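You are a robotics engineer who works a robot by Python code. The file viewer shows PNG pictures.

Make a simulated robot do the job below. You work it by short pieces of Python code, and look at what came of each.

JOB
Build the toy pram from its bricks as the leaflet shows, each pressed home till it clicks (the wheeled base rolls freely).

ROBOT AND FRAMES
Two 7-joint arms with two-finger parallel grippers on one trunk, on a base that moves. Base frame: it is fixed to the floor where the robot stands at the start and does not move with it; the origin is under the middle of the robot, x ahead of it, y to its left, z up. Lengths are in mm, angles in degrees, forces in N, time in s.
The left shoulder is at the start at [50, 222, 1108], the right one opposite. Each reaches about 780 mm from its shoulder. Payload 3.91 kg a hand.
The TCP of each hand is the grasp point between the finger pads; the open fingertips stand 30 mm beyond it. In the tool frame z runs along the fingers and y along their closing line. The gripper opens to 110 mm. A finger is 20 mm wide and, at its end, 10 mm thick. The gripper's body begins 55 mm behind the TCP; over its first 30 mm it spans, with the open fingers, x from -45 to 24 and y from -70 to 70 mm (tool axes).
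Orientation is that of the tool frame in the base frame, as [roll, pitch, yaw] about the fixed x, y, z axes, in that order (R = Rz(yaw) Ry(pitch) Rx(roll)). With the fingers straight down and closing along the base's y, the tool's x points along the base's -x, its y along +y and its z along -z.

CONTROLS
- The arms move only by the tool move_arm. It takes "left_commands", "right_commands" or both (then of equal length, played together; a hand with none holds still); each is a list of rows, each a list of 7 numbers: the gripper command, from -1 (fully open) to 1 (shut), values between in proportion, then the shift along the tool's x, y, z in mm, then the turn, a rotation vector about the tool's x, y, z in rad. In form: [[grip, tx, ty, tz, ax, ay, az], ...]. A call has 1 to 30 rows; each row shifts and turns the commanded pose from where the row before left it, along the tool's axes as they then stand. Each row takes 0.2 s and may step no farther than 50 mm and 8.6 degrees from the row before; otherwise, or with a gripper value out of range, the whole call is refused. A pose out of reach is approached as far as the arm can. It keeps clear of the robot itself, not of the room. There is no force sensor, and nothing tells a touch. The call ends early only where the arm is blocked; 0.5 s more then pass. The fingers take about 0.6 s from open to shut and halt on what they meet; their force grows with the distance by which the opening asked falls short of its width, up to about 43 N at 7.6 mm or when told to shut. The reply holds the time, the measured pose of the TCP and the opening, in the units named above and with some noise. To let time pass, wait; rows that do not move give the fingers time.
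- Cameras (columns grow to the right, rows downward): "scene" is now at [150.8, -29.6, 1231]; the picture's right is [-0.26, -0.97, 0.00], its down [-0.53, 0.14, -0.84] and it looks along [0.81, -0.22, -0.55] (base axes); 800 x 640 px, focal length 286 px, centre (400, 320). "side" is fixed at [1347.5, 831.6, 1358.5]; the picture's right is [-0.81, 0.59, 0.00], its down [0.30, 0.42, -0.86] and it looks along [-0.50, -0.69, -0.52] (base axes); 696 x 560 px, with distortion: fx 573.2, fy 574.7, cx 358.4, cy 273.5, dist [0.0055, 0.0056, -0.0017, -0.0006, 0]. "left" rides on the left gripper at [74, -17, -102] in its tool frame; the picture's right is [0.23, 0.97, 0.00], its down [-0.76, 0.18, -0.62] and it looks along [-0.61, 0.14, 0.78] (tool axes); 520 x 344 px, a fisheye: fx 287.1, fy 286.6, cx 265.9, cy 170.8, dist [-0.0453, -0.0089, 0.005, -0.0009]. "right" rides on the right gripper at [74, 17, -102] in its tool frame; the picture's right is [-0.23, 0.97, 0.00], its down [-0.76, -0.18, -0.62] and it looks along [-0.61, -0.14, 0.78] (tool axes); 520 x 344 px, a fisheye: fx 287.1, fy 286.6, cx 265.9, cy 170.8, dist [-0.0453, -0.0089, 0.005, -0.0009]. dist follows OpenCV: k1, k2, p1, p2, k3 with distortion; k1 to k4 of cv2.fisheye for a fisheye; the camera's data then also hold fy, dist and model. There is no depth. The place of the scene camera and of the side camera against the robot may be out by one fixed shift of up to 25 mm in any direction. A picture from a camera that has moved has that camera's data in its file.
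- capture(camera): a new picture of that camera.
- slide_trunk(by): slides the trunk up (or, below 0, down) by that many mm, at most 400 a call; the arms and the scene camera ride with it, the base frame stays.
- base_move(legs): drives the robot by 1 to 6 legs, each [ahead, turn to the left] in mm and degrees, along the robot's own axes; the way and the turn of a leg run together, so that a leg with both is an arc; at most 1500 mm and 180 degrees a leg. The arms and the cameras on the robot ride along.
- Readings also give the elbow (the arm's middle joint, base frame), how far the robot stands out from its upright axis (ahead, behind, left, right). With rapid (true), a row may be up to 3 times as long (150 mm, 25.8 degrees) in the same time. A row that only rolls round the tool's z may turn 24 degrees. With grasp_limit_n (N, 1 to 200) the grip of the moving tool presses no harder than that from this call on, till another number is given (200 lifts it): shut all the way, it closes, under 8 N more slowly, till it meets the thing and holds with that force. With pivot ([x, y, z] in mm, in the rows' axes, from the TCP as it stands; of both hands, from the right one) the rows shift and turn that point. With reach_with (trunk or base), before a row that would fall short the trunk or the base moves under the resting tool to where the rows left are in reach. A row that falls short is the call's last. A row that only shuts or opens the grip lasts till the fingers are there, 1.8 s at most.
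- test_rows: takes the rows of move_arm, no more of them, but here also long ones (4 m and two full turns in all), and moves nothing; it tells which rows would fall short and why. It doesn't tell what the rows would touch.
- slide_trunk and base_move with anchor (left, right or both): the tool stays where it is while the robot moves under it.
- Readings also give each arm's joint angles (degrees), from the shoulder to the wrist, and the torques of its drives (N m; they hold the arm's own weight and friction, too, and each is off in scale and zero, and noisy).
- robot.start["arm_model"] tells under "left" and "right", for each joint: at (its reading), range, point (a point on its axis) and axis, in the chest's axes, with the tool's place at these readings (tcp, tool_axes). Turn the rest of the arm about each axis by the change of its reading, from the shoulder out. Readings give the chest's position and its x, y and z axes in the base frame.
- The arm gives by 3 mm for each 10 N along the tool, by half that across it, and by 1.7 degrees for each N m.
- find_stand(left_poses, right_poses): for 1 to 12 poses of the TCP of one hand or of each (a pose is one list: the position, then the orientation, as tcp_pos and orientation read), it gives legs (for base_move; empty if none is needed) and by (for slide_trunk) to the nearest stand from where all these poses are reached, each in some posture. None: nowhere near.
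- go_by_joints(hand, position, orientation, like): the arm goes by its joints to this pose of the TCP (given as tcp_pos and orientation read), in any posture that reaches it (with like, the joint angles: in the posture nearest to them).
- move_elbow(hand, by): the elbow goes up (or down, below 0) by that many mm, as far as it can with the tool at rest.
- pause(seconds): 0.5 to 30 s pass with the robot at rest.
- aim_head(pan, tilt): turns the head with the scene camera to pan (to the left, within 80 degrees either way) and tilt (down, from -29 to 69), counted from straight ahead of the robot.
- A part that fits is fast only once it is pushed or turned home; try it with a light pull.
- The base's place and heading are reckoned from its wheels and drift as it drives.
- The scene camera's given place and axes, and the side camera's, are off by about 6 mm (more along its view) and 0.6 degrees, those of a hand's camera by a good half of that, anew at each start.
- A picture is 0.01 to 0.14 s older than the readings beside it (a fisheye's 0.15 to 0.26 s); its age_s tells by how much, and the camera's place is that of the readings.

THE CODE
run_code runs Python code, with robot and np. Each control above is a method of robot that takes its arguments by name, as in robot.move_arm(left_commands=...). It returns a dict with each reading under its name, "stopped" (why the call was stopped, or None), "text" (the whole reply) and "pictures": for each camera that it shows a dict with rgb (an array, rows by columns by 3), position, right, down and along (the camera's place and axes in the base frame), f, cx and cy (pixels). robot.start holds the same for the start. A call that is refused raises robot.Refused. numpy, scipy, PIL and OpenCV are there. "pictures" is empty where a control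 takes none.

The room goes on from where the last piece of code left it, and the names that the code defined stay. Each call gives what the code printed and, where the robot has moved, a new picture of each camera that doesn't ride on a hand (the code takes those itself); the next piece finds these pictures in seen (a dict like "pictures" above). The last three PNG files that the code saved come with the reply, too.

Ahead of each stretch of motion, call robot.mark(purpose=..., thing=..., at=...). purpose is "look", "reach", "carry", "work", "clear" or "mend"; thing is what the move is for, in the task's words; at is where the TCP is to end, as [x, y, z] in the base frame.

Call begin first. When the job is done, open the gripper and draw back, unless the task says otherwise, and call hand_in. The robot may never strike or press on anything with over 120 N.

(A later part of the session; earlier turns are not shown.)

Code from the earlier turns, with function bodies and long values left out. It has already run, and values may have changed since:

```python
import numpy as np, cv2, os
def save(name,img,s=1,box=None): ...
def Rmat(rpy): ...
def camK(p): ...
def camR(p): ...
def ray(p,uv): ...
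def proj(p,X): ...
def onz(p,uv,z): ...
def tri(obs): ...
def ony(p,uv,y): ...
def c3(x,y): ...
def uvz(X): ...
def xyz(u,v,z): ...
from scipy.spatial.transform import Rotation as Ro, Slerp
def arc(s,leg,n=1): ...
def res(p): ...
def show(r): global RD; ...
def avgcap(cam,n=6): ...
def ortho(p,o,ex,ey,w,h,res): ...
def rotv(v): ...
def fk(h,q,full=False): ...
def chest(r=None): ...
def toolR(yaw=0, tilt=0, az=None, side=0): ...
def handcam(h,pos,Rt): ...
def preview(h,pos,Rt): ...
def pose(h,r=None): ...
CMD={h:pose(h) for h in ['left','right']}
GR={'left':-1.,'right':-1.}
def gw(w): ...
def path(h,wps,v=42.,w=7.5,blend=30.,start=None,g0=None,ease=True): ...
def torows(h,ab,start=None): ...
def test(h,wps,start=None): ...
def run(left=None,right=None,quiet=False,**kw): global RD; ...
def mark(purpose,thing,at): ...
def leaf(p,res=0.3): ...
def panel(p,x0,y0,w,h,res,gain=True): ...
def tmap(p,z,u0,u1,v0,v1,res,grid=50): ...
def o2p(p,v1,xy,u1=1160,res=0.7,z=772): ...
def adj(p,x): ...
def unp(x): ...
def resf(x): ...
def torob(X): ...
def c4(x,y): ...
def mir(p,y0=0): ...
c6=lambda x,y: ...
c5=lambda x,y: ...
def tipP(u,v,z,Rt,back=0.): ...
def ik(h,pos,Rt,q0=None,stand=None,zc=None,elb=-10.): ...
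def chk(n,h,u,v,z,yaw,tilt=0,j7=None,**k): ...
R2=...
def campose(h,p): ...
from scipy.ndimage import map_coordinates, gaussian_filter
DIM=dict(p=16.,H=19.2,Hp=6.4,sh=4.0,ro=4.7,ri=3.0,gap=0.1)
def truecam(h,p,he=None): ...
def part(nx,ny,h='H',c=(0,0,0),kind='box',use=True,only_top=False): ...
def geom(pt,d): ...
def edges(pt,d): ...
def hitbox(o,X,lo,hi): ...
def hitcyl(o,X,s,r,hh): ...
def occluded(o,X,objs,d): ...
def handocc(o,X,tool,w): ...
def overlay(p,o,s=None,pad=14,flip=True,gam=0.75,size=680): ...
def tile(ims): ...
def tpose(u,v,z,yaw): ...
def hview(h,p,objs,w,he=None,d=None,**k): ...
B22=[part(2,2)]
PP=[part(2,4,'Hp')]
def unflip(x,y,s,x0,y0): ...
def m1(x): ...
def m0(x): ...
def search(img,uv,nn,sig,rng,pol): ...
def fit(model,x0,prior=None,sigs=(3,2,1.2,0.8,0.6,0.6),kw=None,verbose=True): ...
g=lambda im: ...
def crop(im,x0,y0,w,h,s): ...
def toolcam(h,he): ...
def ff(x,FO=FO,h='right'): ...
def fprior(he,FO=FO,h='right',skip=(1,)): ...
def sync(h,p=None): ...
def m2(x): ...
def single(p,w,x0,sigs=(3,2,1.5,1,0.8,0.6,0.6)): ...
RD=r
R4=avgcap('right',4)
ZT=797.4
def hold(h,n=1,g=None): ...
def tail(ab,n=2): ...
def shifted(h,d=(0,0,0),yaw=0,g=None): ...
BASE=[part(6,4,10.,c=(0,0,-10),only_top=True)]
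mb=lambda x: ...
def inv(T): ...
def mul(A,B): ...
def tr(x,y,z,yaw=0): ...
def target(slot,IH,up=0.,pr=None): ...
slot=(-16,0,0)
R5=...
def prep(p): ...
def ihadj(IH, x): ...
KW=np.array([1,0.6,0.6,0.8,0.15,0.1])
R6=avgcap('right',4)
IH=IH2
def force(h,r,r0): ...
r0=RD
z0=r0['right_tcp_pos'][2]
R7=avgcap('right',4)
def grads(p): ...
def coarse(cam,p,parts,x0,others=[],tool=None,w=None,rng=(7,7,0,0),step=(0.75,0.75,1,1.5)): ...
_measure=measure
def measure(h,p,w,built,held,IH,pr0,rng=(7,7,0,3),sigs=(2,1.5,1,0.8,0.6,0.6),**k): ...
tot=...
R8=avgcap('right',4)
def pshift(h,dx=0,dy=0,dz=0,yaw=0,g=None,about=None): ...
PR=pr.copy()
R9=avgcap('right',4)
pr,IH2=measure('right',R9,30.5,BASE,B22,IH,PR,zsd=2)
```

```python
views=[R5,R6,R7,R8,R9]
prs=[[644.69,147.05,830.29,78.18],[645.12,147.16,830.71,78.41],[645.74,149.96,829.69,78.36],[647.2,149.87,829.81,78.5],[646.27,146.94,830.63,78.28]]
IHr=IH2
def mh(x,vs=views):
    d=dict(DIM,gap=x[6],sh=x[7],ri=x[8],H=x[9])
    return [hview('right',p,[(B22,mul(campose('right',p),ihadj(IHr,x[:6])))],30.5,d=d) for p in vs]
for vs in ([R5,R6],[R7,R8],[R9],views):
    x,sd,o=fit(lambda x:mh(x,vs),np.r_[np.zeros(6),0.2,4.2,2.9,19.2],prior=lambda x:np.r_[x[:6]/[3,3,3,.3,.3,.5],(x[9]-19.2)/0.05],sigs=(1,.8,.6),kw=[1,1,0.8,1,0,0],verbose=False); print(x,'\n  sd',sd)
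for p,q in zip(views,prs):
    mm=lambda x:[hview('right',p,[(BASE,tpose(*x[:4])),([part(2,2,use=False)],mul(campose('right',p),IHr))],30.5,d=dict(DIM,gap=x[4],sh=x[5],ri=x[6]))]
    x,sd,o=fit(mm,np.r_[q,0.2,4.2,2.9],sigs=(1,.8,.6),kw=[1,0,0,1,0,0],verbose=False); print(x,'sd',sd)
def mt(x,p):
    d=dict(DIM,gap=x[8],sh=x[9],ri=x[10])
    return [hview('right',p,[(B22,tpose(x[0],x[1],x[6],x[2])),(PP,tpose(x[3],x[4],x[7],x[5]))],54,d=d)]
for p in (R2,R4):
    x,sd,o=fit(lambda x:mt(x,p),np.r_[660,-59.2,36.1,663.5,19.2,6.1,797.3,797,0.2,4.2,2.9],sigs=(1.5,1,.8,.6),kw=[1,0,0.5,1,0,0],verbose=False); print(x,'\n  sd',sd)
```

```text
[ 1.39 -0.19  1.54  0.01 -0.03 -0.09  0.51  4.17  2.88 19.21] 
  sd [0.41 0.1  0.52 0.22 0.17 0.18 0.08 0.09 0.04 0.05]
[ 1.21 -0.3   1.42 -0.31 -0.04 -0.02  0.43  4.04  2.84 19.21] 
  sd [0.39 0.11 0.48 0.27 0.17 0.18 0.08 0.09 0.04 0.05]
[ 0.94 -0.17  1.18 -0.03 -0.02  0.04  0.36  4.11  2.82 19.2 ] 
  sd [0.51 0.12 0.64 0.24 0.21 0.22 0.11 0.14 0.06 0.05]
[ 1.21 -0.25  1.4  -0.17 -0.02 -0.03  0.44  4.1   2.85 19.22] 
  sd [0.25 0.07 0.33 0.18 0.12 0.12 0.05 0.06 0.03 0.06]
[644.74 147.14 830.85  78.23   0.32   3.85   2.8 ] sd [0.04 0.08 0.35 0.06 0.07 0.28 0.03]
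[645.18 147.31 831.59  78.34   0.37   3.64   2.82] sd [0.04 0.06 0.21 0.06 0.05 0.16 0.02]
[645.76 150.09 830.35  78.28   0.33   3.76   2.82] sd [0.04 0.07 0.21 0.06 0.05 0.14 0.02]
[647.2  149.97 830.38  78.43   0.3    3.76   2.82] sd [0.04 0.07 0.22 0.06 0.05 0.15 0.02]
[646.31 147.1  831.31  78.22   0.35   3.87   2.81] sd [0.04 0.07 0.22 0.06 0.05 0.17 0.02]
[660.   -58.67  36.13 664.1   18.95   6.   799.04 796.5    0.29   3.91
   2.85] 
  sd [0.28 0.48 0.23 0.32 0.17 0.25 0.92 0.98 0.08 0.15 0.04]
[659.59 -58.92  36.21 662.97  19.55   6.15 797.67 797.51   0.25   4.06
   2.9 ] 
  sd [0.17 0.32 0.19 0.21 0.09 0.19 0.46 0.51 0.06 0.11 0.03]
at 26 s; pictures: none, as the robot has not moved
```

```python
DIM.update(gap=0.33,sh=4.0,ri=2.85)
KW=np.array([1,0.8,0.7,1,0.0,0.0])
IHa=ihadj(IHr,[0.8,-0.2,0.9,0,0,0])
for p,q in zip(views,prs):
    pr,IH2=_measure('right',p,30.5,BASE,B22,IHa,np.array(q),zsd=2,sigs=(1,.8,.6),name=None,ihsd=(3,3,3,.3,.3,.5))
```

```text
pts 326 wrms px 0.41
pram [644.76 147.17 830.76  78.23] sd [0.03 0.05 0.13 0.06]
in hand adj [-0.05  0.11 -0.11 -0.04 -0.15 -0.01] sd [0.26 0.11 0.3  0.25 0.22 0.24] -> pos [ 2.16 -0.07 36.81]
piece in pram frame [-15.27   1.42  31.18] [ 0.3  -0.58 -0.46]
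 pts 309 wrms px 0.40
pram [645.18 147.29 831.21  78.38] sd [0.03 0.05 0.11 0.06]
in hand adj [-0.13  0.09 -0.14 -0.07 -0.07 -0.07] sd [0.26 0.12 0.3  0.27 0.21 0.23] -> pos [ 2.08 -0.05 36.86]
piece in pram frame [-15.37   0.05   9.06] [ 0.16 -0.07 -0.58]
 pts 302 wrms px 0.37
pram [645.78 150.1  830.16  78.3 ] sd [0.03 0.04 0.1  0.06]
in hand adj [-0.04  0.02 -0.   -0.19 -0.04 -0.15] sd [0.28 0.13 0.32 0.32 0.21 0.24] -> pos [ 2.16  0.02 36.7 ]
piece in pram frame [-14.64   0.35   3.96] [-0.35  0.29  0.02]
 pts 301 wrms px 0.37
pram [647.23 150.01 830.3   78.46] sd [0.03 0.04 0.1  0.06]
in hand adj [-0.05 -0.    0.01 -0.2  -0.06  0.09] sd [0.23 0.11 0.26 0.31 0.21 0.23] -> pos [ 2.14  0.04 36.69]
piece in pram frame [-14.65   0.32   3.76] [-0.54  0.    0.38]
 pts 309 wrms px 0.41
pram [646.31 147.09 831.14  78.24] sd [0.03 0.04 0.1  0.06]
in hand adj [-0.    0.05  0.13 -0.04 -0.05  0.06] sd [0.24 0.1  0.28 0.24 0.2  0.22] -> pos [ 2.17 -0.01 36.57]
piece in pram frame [-15.52   0.74   8.3 ] [-0.24  0.28  0.16]
at 26 s; pictures: none, as the robot has not moved
```

```python
PR=pr.copy(); IH=IH2
def look(h,built,held,w=None,n=3,**k):
    global PR,IH,REL,LP
    LP=avgcap(h,n); w=w or RD[h+'_grip_width']
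    k.setdefault('ihsd',(1,1,0.4,.3,.3,.5)); k.setdefault('zsd',2)
    PR,ih=measure(h,LP,w,built,held,IH,PR,**k)
    if held:
        T_=mul(inv(tpose(*PR)),mul(campose(h,LP),ih)); REL=np.r_[T_[0],np.degrees(Ro.from_matrix(T_[1]).as_rotvec())]; return ih
a=pshift('right',-0.8,-0.74,-3.0,yaw=-0.1)
run(right=[a]*4)
ih=look('right',BASE,B22)
```

```text
right t 26.9 uvz [642.99 135.08 871.7 ] err [-0.14  0.57  0.82] rot err [-0.32  0.15 -0.07] w 30.5 q [65.3, 38.3, -95.7, 131.5, -116.1, 95.7, 17.0] elbow [ 656.11 -123.36 1081.4 ]
coarse [645.31 146.84 831.14  78.24] score 0.95
 pts 302 wrms px 0.43
pram [645.23 146.56 829.84  78.36] sd [0.03 0.04 0.11 0.06]
in hand adj [-0.01 -0.05  0.05 -0.04  0.04 -0.04] sd [0.2  0.1  0.23 0.24 0.2  0.22] -> pos [ 2.16  0.03 36.52]
piece in pram frame [-16.3    0.31   5.22] [-0.06  0.32  0.06]
at 27 s; pictures: scene, side, a.png
```

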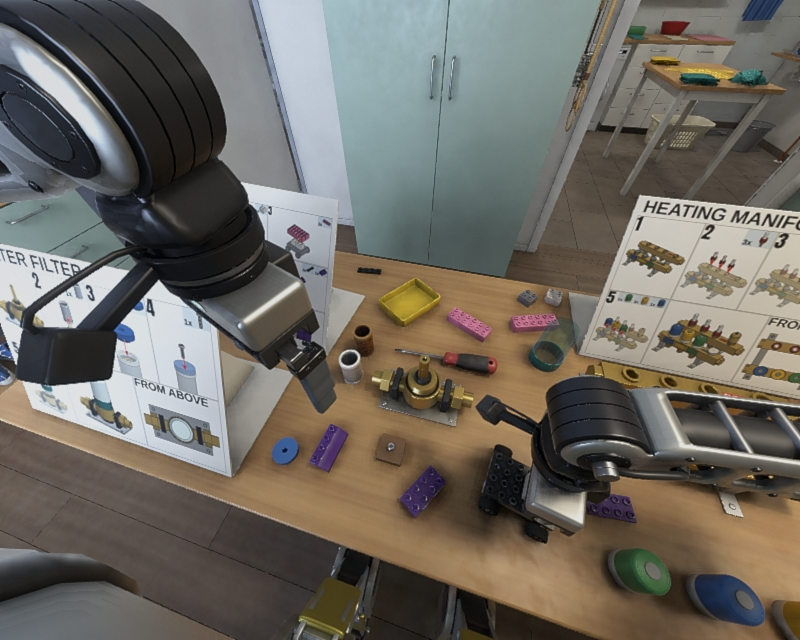

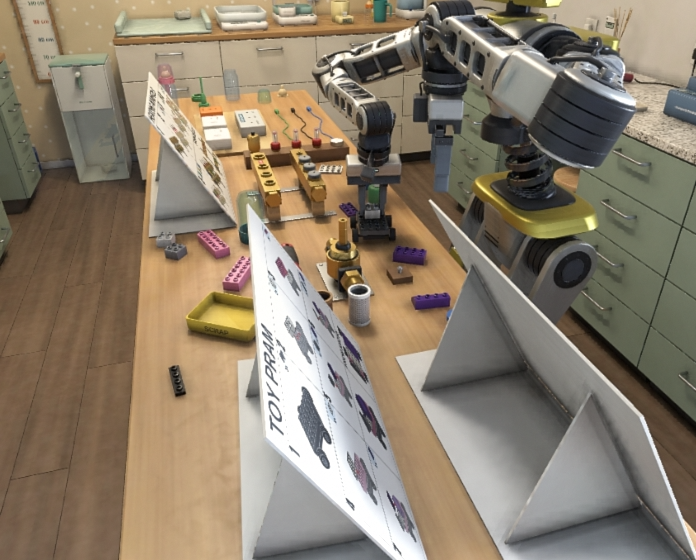

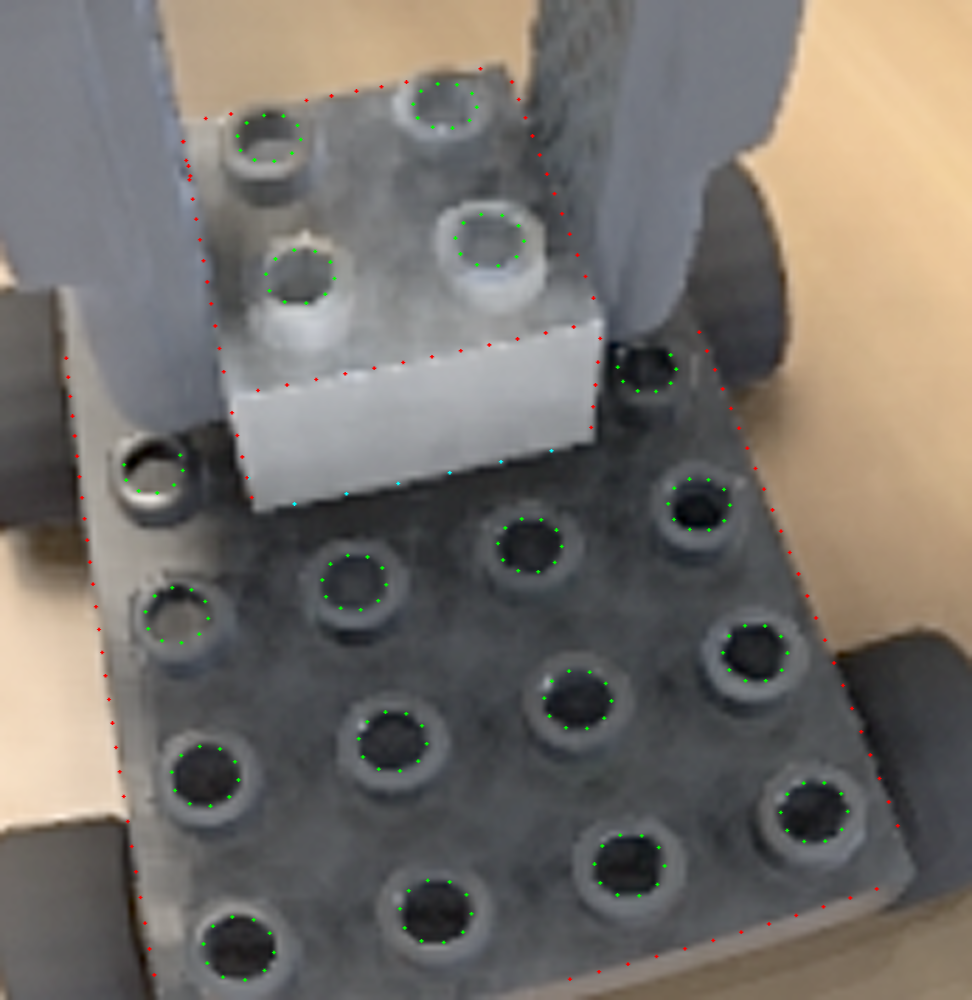

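```python
mark('work','first light grey brick',target(slot,IH)[0])
r0=RD; tot=0
for i,dz in enumerate([4,3,3,3]):
    a=pshift('right',0.2,-0.3,-dz) if i==0 else pshift('right',0,0,-dz); tot+=dz
    r=run(right=[a,a]); print('cmd',tot,'F',force('right',r,r0)[0])
    ih=look('right',BASE,B22,n=2)
    if r['stopped'] or REL[2]<0.7 or (i>=1 and REL[2]>3.5): break
```

```text
right t 27.4 uvz [643.14 135.56 870.9 ] err [-0.32  0.91  4.02] rot err [-0.32  0.15 -0.07] w 30.5 q [65.1, 38.3, -96.0, 131.2, -116.6, 95.4, 16.9] elbow [ 656.73 -127.49 1083.  ]
cmd 4 F [  1.78   3.35 -10.  ]
coarse [643.48 147.81 829.84  78.36] score 0.97
 pts 297 wrms px 0.40
pram [643.65 148.15 830.41  78.3 ] sd [0.04 0.04 0.1  0.06]
in hand adj [ 0.07  0.01  0.14  0.   -0.02 -0.11] sd [0.21 0.1  0.24 0.24 0.2  0.22] -> pos [ 2.23 -0.02 36.42]
piece in pram frame [-15.9    0.03   2.92] [-0.11  0.15  0.03]
right t 28.1 uvz [643.63 136.58 867.5 ] err [0.16 1.93 3.62] rot err [-0.22  0.13 -0.07] w 30.5 q [64.9, 38.1, -96.1, 130.9, -116.8, 95.2, 16.8] elbow [ 658.33 -123.64 1079.7 ]
cmd 7 F [  1.48   0.2  -10.07]
coarse [645.65 149.4  830.41  78.3 ] score 0.97
 pts 297 wrms px 0.38
pram [645.7  149.41 829.9   78.28] sd [0.03 0.04 0.1  0.06]
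in hand adj [ 0.02  0.01  0.11  0.07  0.04 -0.2 ] sd [0.2  0.1  0.23 0.25 0.2  0.22] -> pos [ 2.18 -0.02 36.46]
piece in pram frame [-15.96   0.     1.98] [-0.13  0.21 -0.03]
right t 28.6 uvz [643.78 137.06 867.  ] err [0.31 2.41 6.12] rot err [-0.12  0.11 -0.07] w 30.5 q [64.8, 38.1, -96.1, 130.7, -116.9, 94.9, 16.6] elbow [ 658.33 -123.64 1079.7 ]
cmd 10 F [  1.85   0.81 -18.05]
coarse [645.45 149.91 829.9   78.28] score 0.98
 pts 295 wrms px 0.39
pram [645.87 149.99 830.72  78.32] sd [0.03 0.04 0.1  0.06]
in hand adj [ 0.03 -0.    0.1   0.07 -0.02 -0.23] sd [0.22 0.1  0.24 0.26 0.2  0.24] -> pos [ 2.19 -0.01 36.47]
piece in pram frame [-15.95   0.02   0.62] [-0.03  0.05 -0.09]
at 29 s; pictures: scene, side, a.png
```

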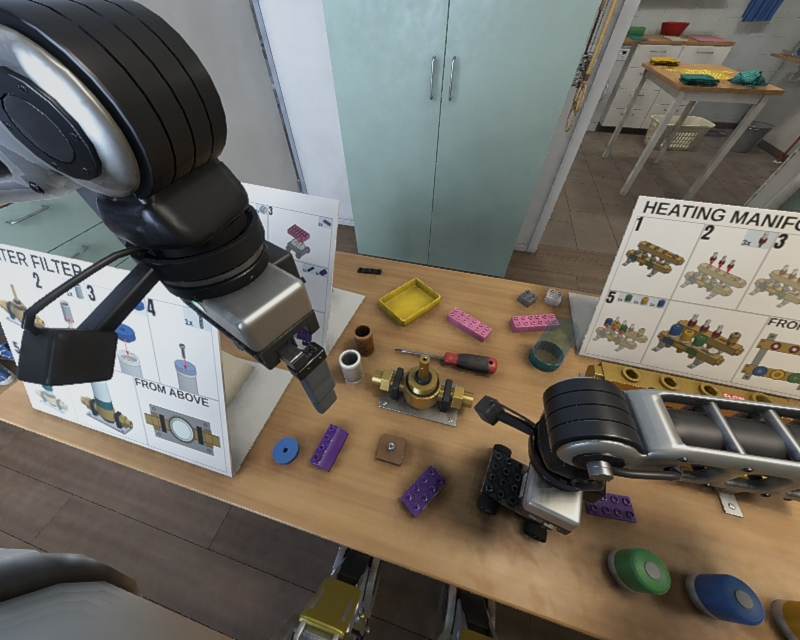

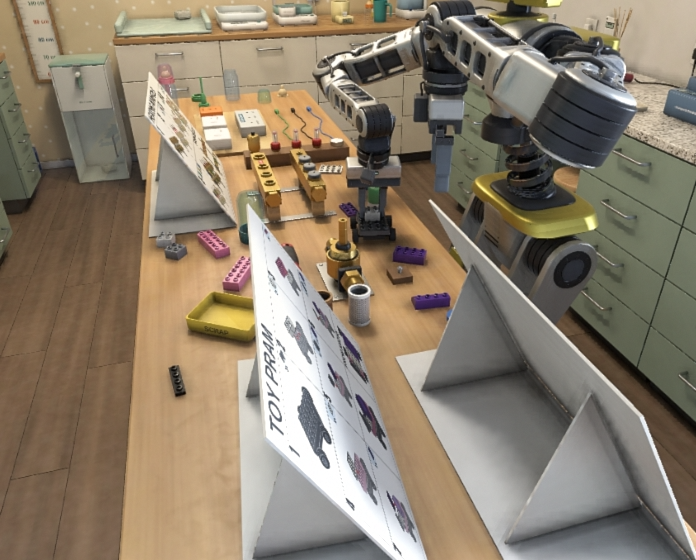

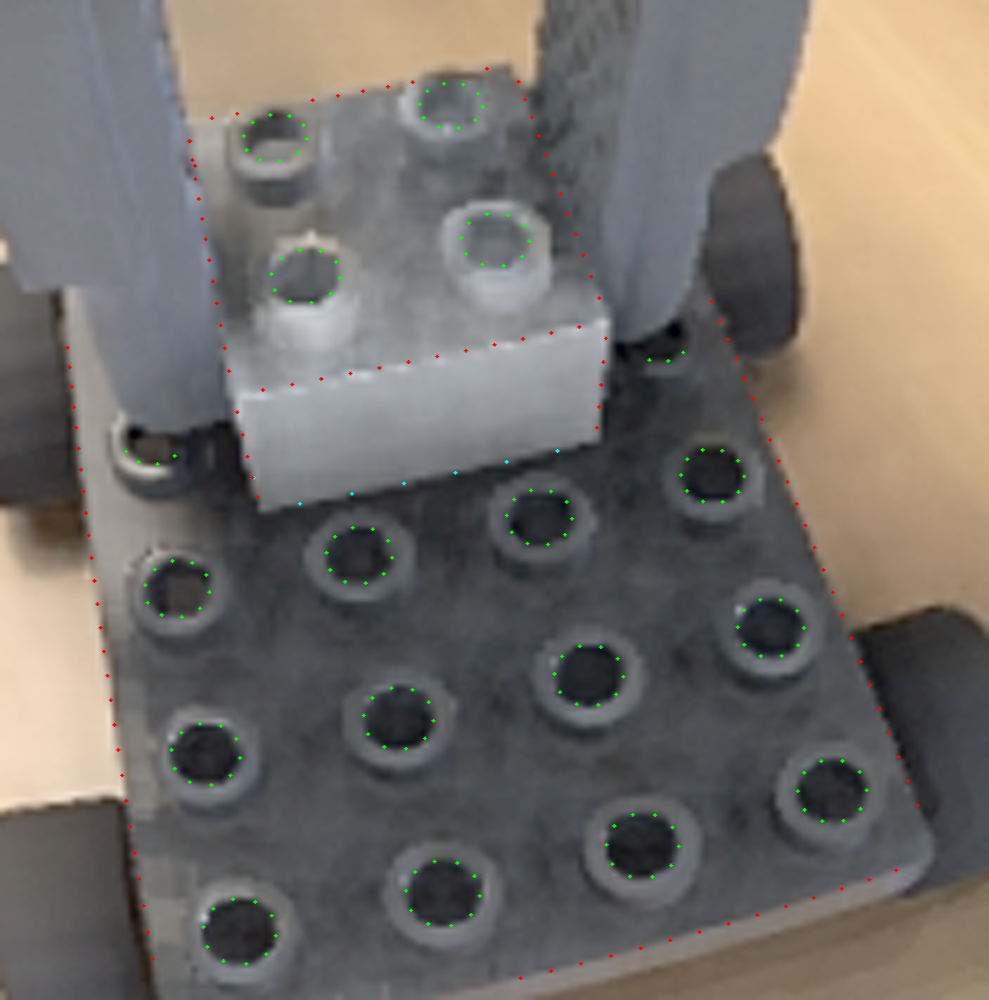

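```python
a=pshift('right',0,0,-4); tot+=4
r=run(right=[a,a,a]); print('cmd',tot,'F',force('right',r,r0)[0])
ih=look('right',BASE,B22,n=3)
```

```text
right t 29.3 uvz [643.06 138.18 867.4 ] err [-0.4   3.53 10.52] rot err [-0.03  0.09 -0.17] w 30.5 q [64.7, 38.0, -96.0, 130.6, -116.9, 94.9, 16.5] elbow [ 657.38 -121.53 1075.6 ]
cmd 14 F [  2.06   0.97 -23.33]
coarse [645.62 148.99 830.72  78.32] score 0.95
 pts 295 wrms px 0.37
pram [645.69 148.7  829.29  78.4 ] sd [0.03 0.04 0.1  0.06]
in hand adj [ 0.03  0.01  0.12  0.07  0.   -0.18] sd [0.21 0.1  0.24 0.26 0.2  0.23] -> pos [ 2.19 -0.02 36.45]
piece in pram frame [-15.96   0.04   0.4 ] [ 0.06  0.01 -0.04]
at 29 s; pictures: scene, side, a.png
```

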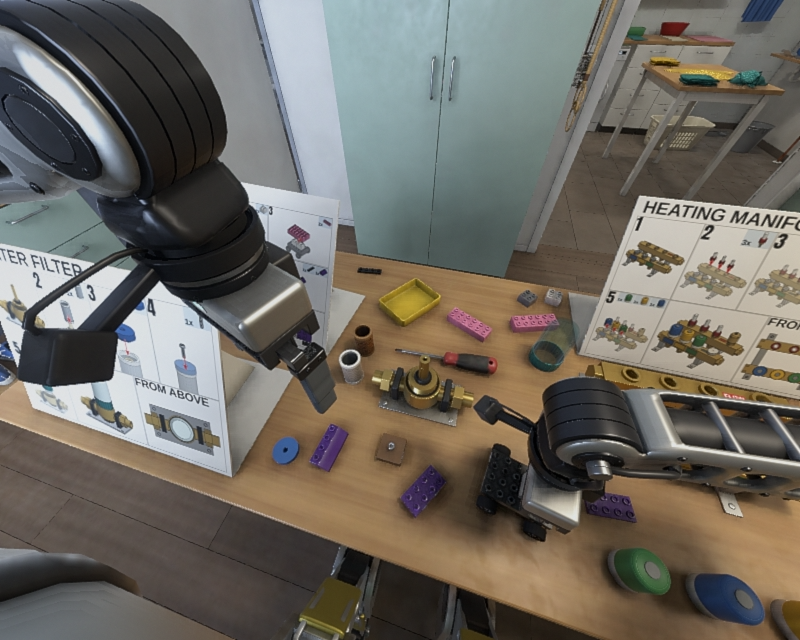

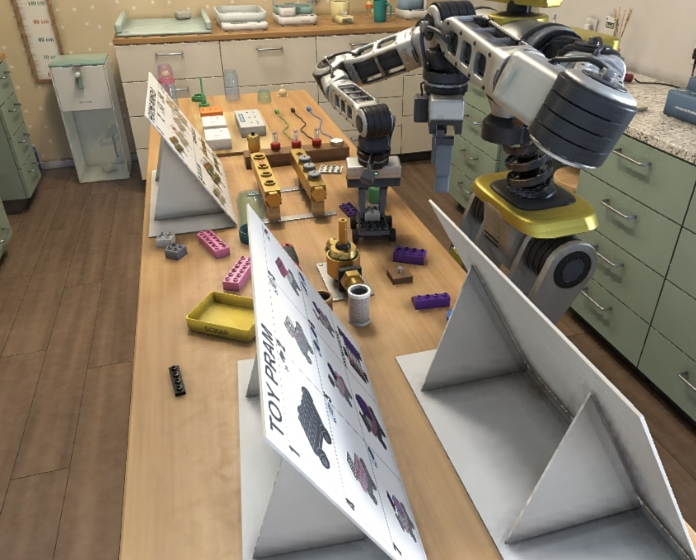

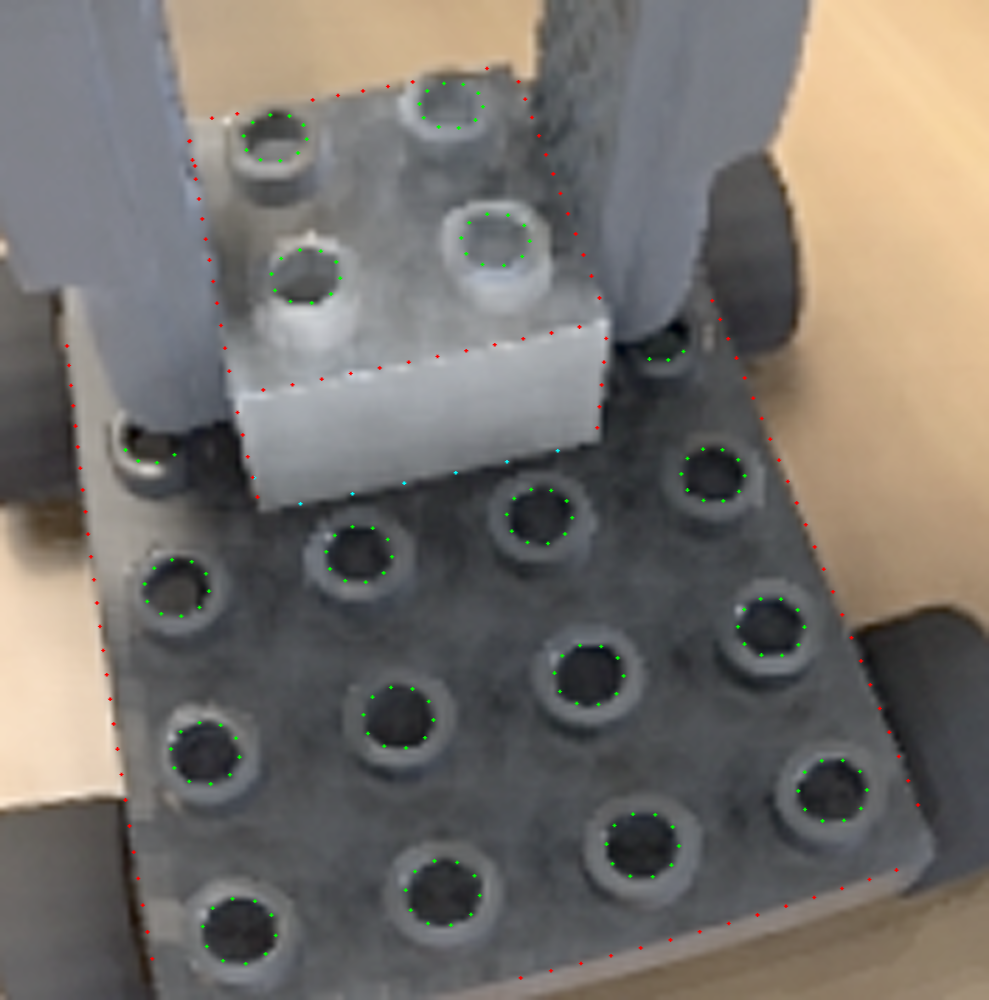

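```python
a=pshift('right',0,0,-3.5); tot+=3.5
r=run(right=[a,a,a]); print('cmd',tot,'F',force('right',r,r0)[0])
ih=look('right',BASE,B22,n=3,name=None)
if REL[2]>0.25 and REL[2]<0.55:
    up=tot-5.0+2.5
    r=run(right=[pshift('right',0,0,up*0.5),pshift('right',0,0,up*0.85)]+[pshift('right',0,0,up)]*3); print('F',force('right',r,r0)[0])
    ih=look('right',BASE,B22,n=3,rng=(7,7,3,3),zsd=4)
```

```text
right t 30.0 uvz [643.1  139.58 866.2 ] err [-0.37  4.93 12.82] rot err [ 0.25 -0.06 -0.05] w 30.5 q [64.6, 38.1, -95.9, 130.6, -117.0, 94.7, 16.4] elbow [ 657.38 -121.53 1075.6 ]
cmd 17.5 F [  1.29  -0.11 -32.44]
coarse [645.44 149.95 829.29  78.4 ] score 0.95
 pts 295 wrms px 0.36
pram [645.37 149.96 830.35  78.23] sd [0.03 0.04 0.1  0.06]
in hand adj [ 0.03  0.02  0.1   0.07 -0.02 -0.24] sd [0.21 0.1  0.24 0.26 0.2  0.24] -> pos [ 2.19 -0.03 36.47]
piece in pram frame [-15.94   0.04   0.27] [ 0.08 -0.3  -0.09]
right t 31.1 uvz [644.79 135.4  870.3 ] err [1.32 0.75 1.92] rot err [-0.36 -0.04 -0.04] w 30.5 q [65.0, 38.2, -95.8, 130.9, -116.5, 95.5, 16.6] elbow [ 660.46 -125.75 1082.5 ]
F [0.78 1.92 0.13]
coarse [645.12 147.46 833.35  78.23] score 0.95
 pts 295 wrms px 0.38
pram [645.49 148.   834.09  78.28] sd [0.03 0.04 0.1  0.06]
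in hand adj [-0.02  0.    0.03 -0.01 -0.02 -0.22] sd [0.2  0.1  0.23 0.24 0.2  0.23] -> pos [ 2.15 -0.02 36.54]
piece in pram frame [-16.04   0.04   0.56] [-0.06  0.28 -0.06]
at 31 s; pictures: scene, side, a.png
```

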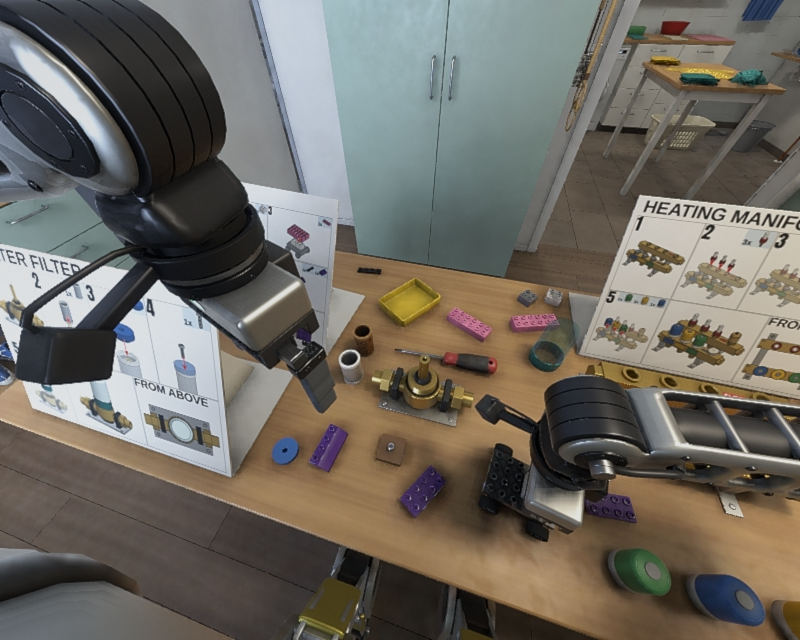

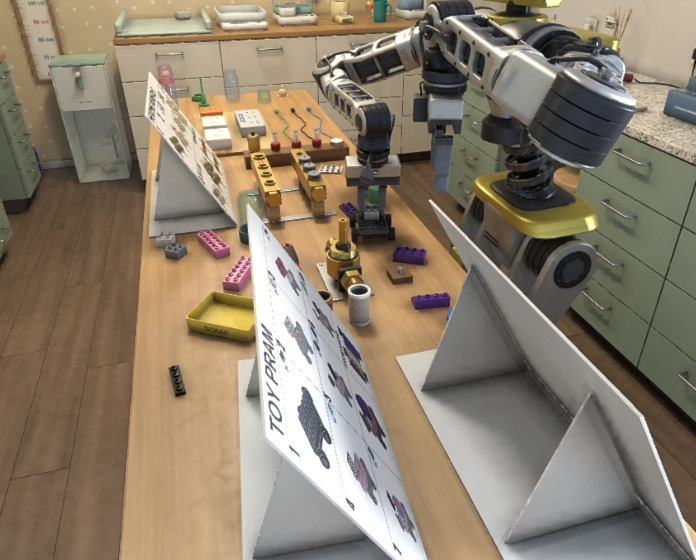

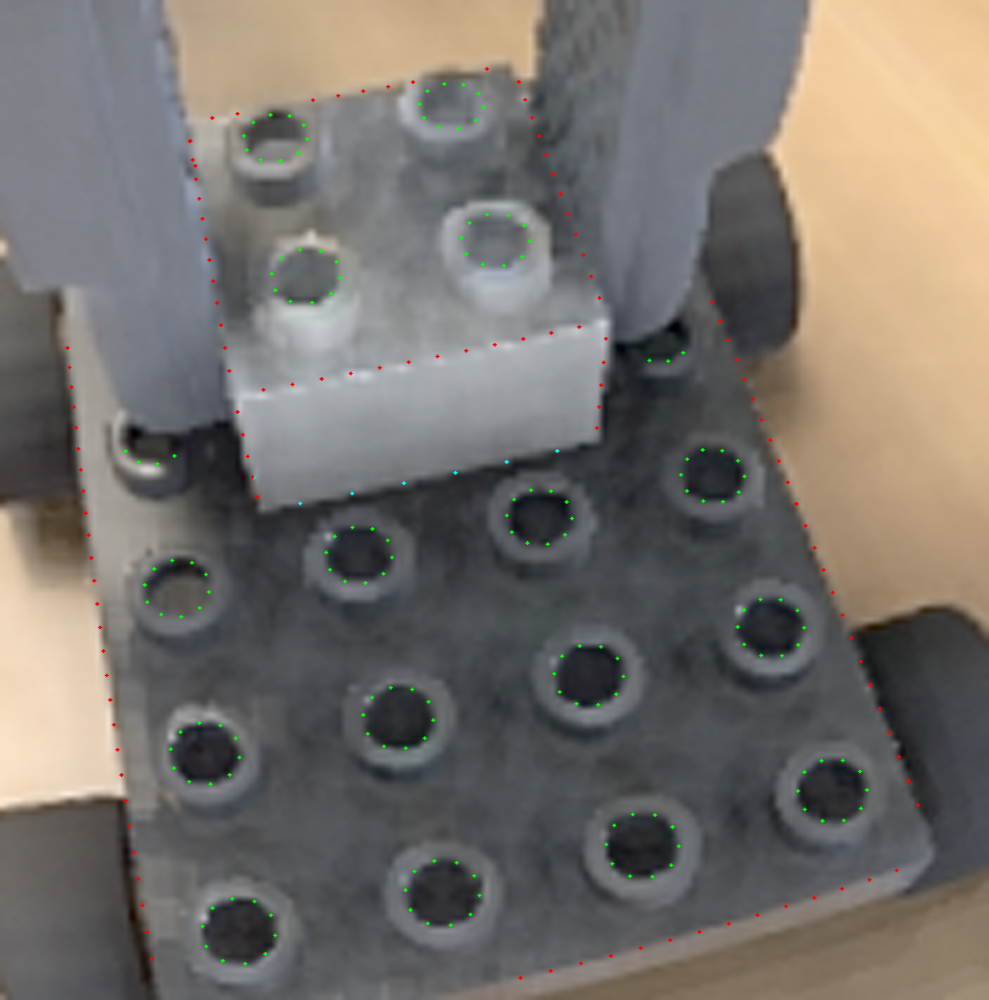

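```python
a=pshift('right',0,0,-4.0)
run(right=[a,a])
Rt=toolR(-123,12)
mark('clear','first light grey brick',xyz(780,66,1055))
o1=pshift('right',0,0,0,g=gw(46))
run(right=[o1])
Rw=[(CMD['right'][0]+[0,0,45],CMD['right'][1],gw(52)),(xyz(700,110,1010),toolR(-112,10),gw(54)),(xyz(780,66,1055),Rt,gw(54))]
r=test('right',Rw)
if 'every row' in r['text']: run(right=path('right',Rw))
for hdg in (26,30): chk('g1','right',1084,70,806,-95,14,stand=(377,266,hdg),zc=1128);chk('g1 pre','right',1084,85,866,-95,14,stand=(377,266,hdg),zc=1128)
```

```text
right t 31.6 uvz [646.44 136.73 867.7 ] err [2.98 2.08 3.32] rot err [-0.24  0.04 -0.05] w 30.5 q [64.8, 38.2, -95.9, 130.5, -116.8, 95.1, 16.4] elbow [ 658.76 -124.55 1078.9 ]
right t 32.2 uvz [646.91 136.89 868.  ] err [3.45 2.25 3.62] rot err [-0.16 -0.08 -0.14] w 45.0 q [64.8, 38.3, -95.8, 130.5, -116.9, 95.0, 16.3] elbow [ 658.76 -124.55 1078.9 ]
every row is in reach
right t 34.3 uvz [ 779.71   69.24 1057.7 ] err [-0.29  3.24  2.7 ] rot err [-0.24 -0.19  0.16] w 53.8 q [102.5, 44.1, -94.3, 108.0, -78.8, 103.5, 7.4] elbow [ 658.87 -147.32 1232.4 ]
g1 right [  74.   34.  -71.   25. -117.   87.  -68.] err 0.0  elbow [ 810.   64. 1064.] wrist [1089.  123. 1019.]
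g1 pre right [  81.   37.  -78.   32. -112.   94.  -64.] err 0.0  elbow [ 813.   52. 1094.] wrist [1089.  138. 1079.]
g1 right [  72.   44.  -74.   37. -113.   88.  -63.] err 0.0  elbow [ 816.   38. 1064.] wrist [1089.  123. 1019.]
g1 pre right [  80.   46.  -79.   42. -110.   95.  -60.] err 0.0  elbow [ 820.   33. 1094.] wrist [1089.  138. 1079.]
at 34 s; pictures: scene, side
```

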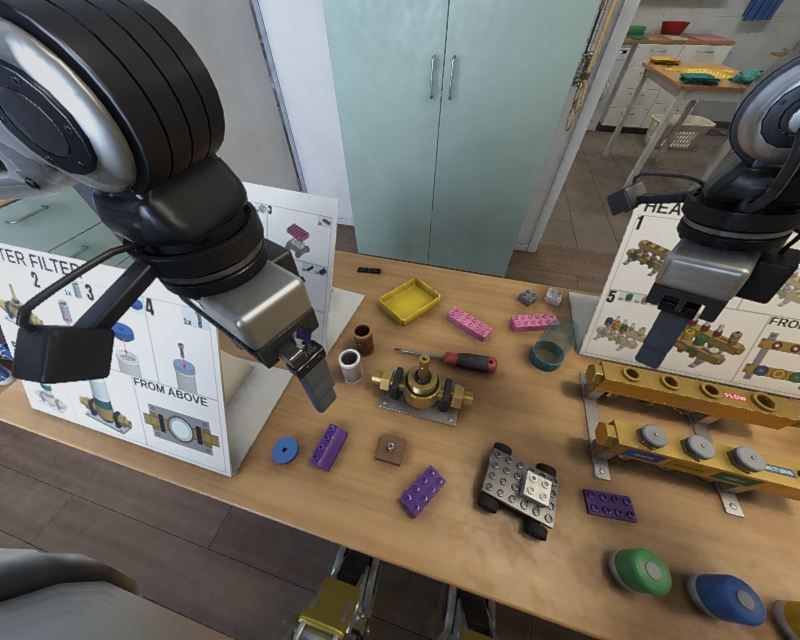

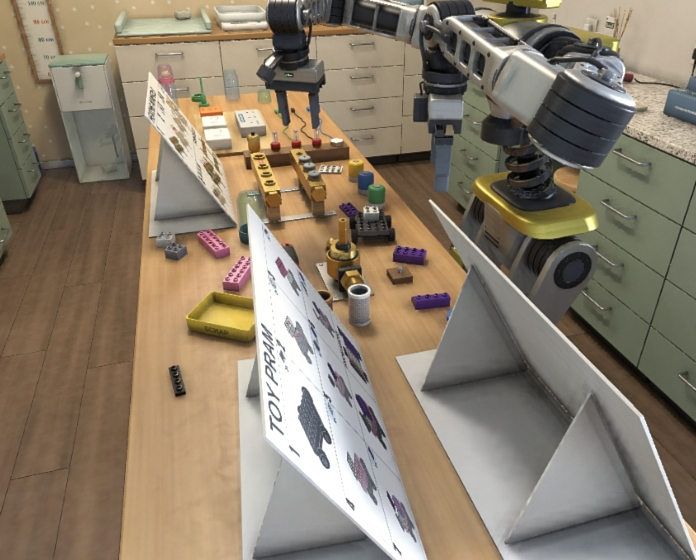

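```python
def resync():
    for h in ('left','right'): CMD[h]=pose(h)
def where(r):
    x,y,hd_=r['robot x, y, heading']; print('stand',uvz([x,y,0])[:2],'heading',hd_+19.5,'chest',uvz(r['chest position']),'L',uvz(r['left_tcp_pos']),'R',uvz(r['right_tcp_pos']),'stopped',r['stopped'],'t',r['time_s'])
mark('reach','second light grey brick',tipP(1084,70,806,toolR(-95,14)))
r=robot.slide_trunk(by=-58); RD=r; where(r)
r=robot.base_move(legs=[[0,29]]); RD=r; where(r); resync()
R10=avgcap('right',3); save('a.png',R10['rgb'][::-1,::-1].copy(),2.5)
save('b.png',tmap(truecam('right',R10),ZT+19,820,1160,-50,350,0.45))
```

```text
stand [376.71 266.01] heading 0.5 chest [ 380.72  264.88 1132.5 ] L [ 630.09  446.22 1016.1 ] R [780.36  68.31 998.6 ] stopped None t 35.6
stand [382.71 264.95] heading 14.7 chest [ 380.94  264.85 1132.5 ] L [ 578.6   500.55 1015.8 ] R [814.21 171.63 998.5 ] stopped stopped in leg 1: the robot was blocked (the scanner: something stands in the base's way); the commanded pose is now the measured one t 40.3
at 40 s; pictures: scene, side, a.png, b.png
```

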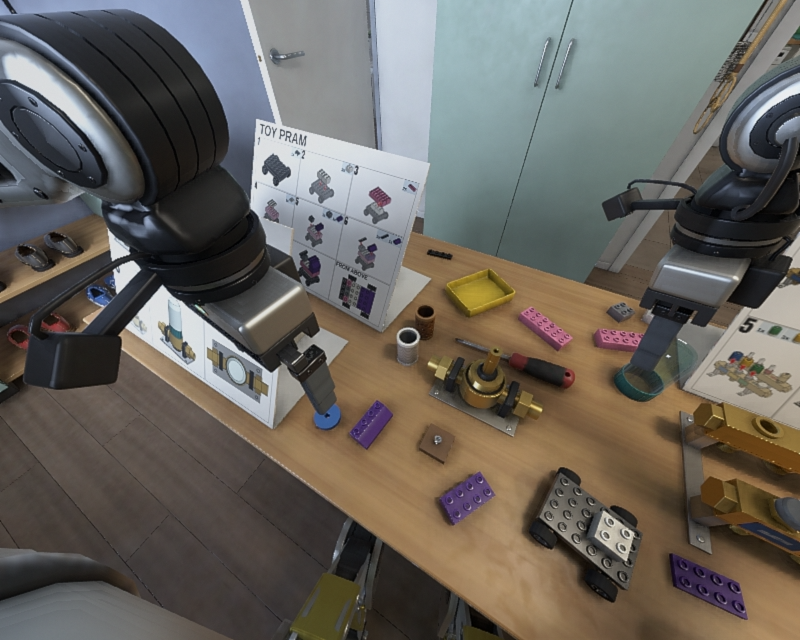

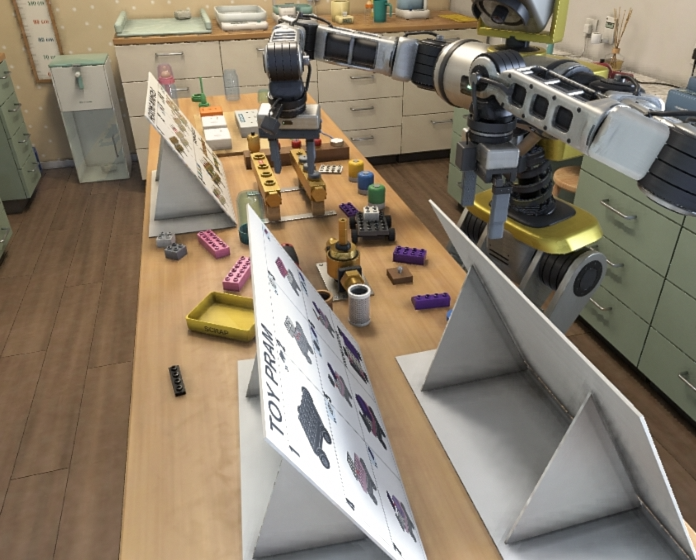

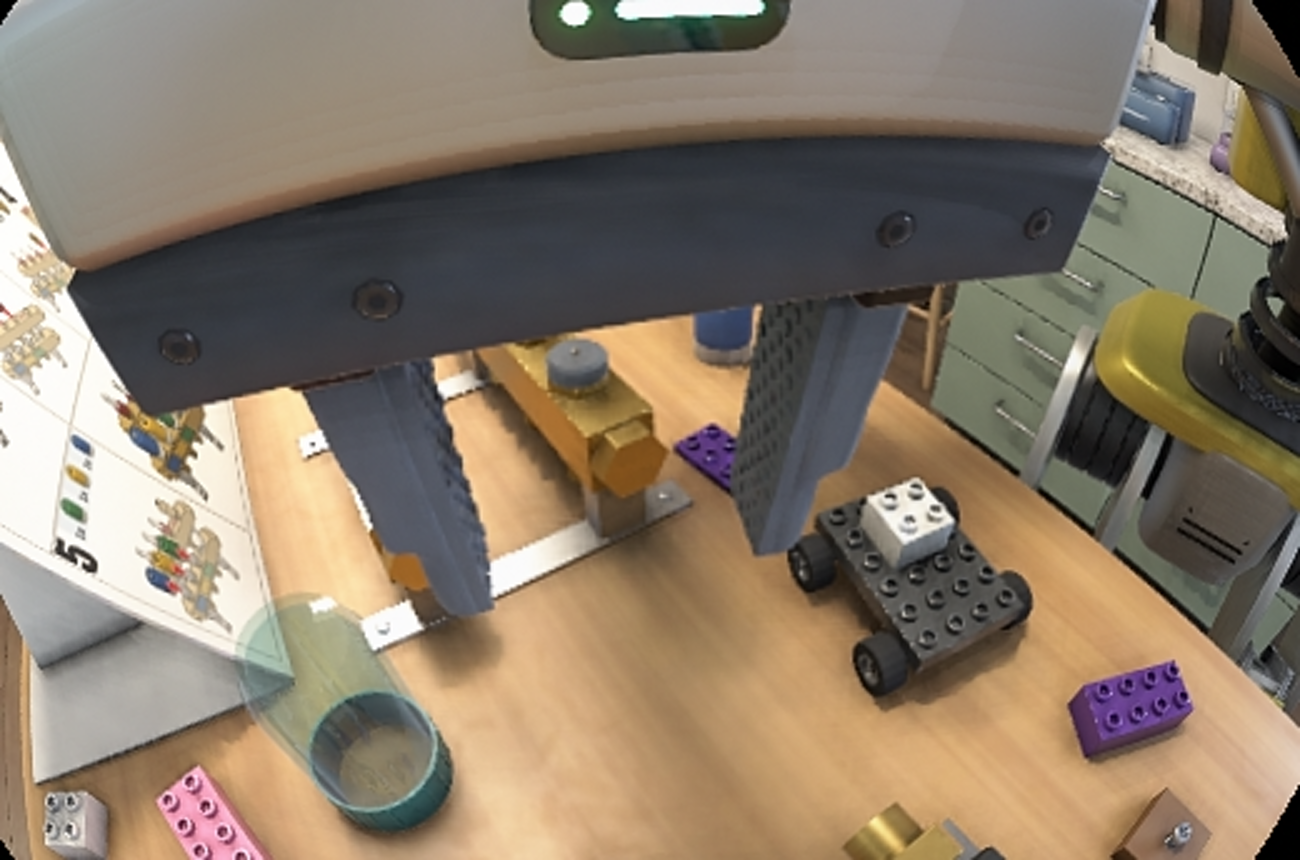

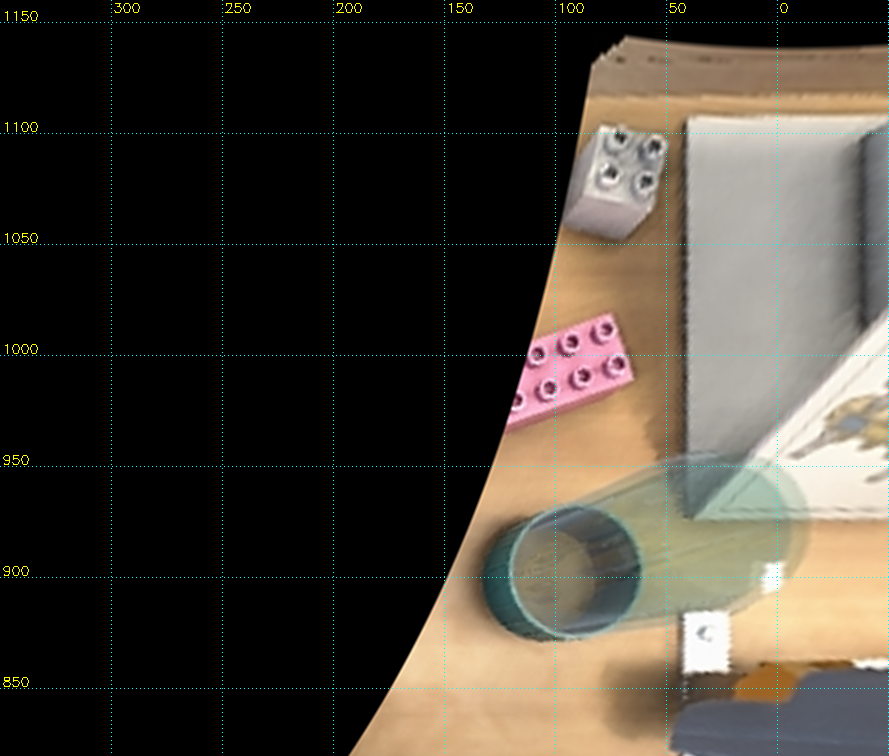

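```python
print(r['text'])
for j4 in (2,8,14,20,30,40):
    q=np.array(RD['right_joint angles']); q[3]=j4; pts=fk('right',q,True)[2]; print(j4,np.linalg.norm(pts[5]-pts[1]).round(1),np.linalg.norm(pts[5]-fk('right',q)[0]).round(1))
C=np.array(RD['chest position']); A=np.array(RD['chest axes']).T; print(A, 'shoulder',uvz(C+A.T@[50,-222.2,0]),uvz(C+A@[50,-222.2,0]))
x,sd,o=fit(lambda x:[hview('right',R10,[(B22,tpose(x[0],x[1],x[3],x[2]))],54)],[1085,68,-11.6,ZT],prior=lambda x:(x[3]-ZT)/1,sigs=(1.5,1,.8,.6)); print(x)
save('a.png',overlay(R10,o[0],size=600))
print(uvz(onz(truecam('right',R10),[unflip(*q,2.5,0,0) for q in [(930,410),(1100,540),(1290,715)]],ZT)))
```

```text
time_s: 40.3
left_tcp_pos: [712.5, 278.7, 1015.8]
left_orientation: [-179.9, -0.1, 154.6]
left_grip_width: 110.2
left_joint angles: [95.6, 57.1, -74.9, 144.0, 108.0, -98.9, 68.2]
left_joint torques: [6.94, -1.18, 4.15, -1.25, 0.13, -0.26, 0.09]
left_elbow: [709.0, 563.4, 1155.5]
right_tcp_pos: [824.8, -110.0, 998.5]
right_orientation: [179.7, 12.1, 51.6]
right_grip_width: 53.8
right_joint angles: [101.9, 44.1, -94.7, 108.1, -79.4, 102.8, 7.5]
right_joint torques: [11.1, -0.74, 6.1, -0.63, -0.06, 0.27, 0.01]
right_elbow: [684.1, -315.8, 1178.7]
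trunk travel left (down, up): [-374.0, 108.0]
robot x, y, heading: [449.2, 122.0, -4.8]
stands out: [489.0, 293.0, 525.0, 476.0]
chest position: [447.5, 122.5, 1132.5]
chest axes: [[0.9966, -0.083, 0.0], [0.083, 0.9966, 0.0], [0.0, 0.0, 1.0]]
head pan, tilt: [15.1, 49.9]
stopped in leg 1: the robot was blocked (the scanner: something stands in the base's way); the commanded pose is now the measured one
2 586.2 190.0
8 587.0 190.0
14 586.1 190.0
20 583.7 190.0
30 576.0 190.0
40 564.0 190.0
[[ 1.    0.08  0.  ]
 [-0.08  1.    0.  ]
 [ 0.    0.    1.  ]] shoulder [ 517.83   82.81 1132.5 ] [ 485.83   62.67 1132.5 ]
 pts 97 wrms px 0.34
[1084.56   68.58  -13.25  797.47]
[[516.24  51.68 797.4 ]
 [516.48 200.29 797.4 ]
 [517.57 379.96 797.4 ]]
at 40 s; pictures: a.png
```

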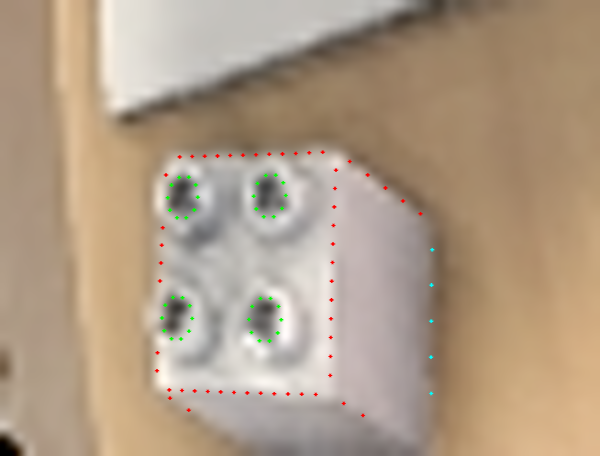

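```python
def azv(a): return xyz(np.cos(np.radians(a)),np.sin(np.radians(a)),0)
def g1poses(u,v,yaw):
    c=xyz(u,v,ZT+8.5); out=azv(yaw)
    Ra=toolR(yaw-90,8,side=5); Rb=toolR(yaw-90,8)
    return (c-out*15-Ra[:,2]*30,Ra),(c-out*33-Rb[:,2]*30-[0,0,0.5],Rb)
Ga,Gb=g1poses(1084.6,68.6,-13.3)
pre=(Ga[0]-Ga[1][:,2]*45,Ga[1],gw(70))
Rw=[(xyz(975,125,985),toolR(-104,9,side=3),gw(68)),pre]
r=test('right',Rw+[Ga,Gb])
if 'every row' in r['text']:
    run(right=tail(path('right',Rw)))
    R11=avgcap('right',3); save('a.png',R11['rgb'][::-1,::-1].copy(),2.5)
```

```text
every row is in reach
right t 42.5 uvz [1064.82   85.23  880.8 ] err [-1.21  1.56  0.91] rot err [ 0.09  0.39 -0.06] w 70.2 q [85.3, 23.8, -96.5, 29.5, -94.1, 82.6, -55.5] elbow [ 779.68   35.18 1108.2 ]
at 43 s; pictures: scene, side, a.png
```

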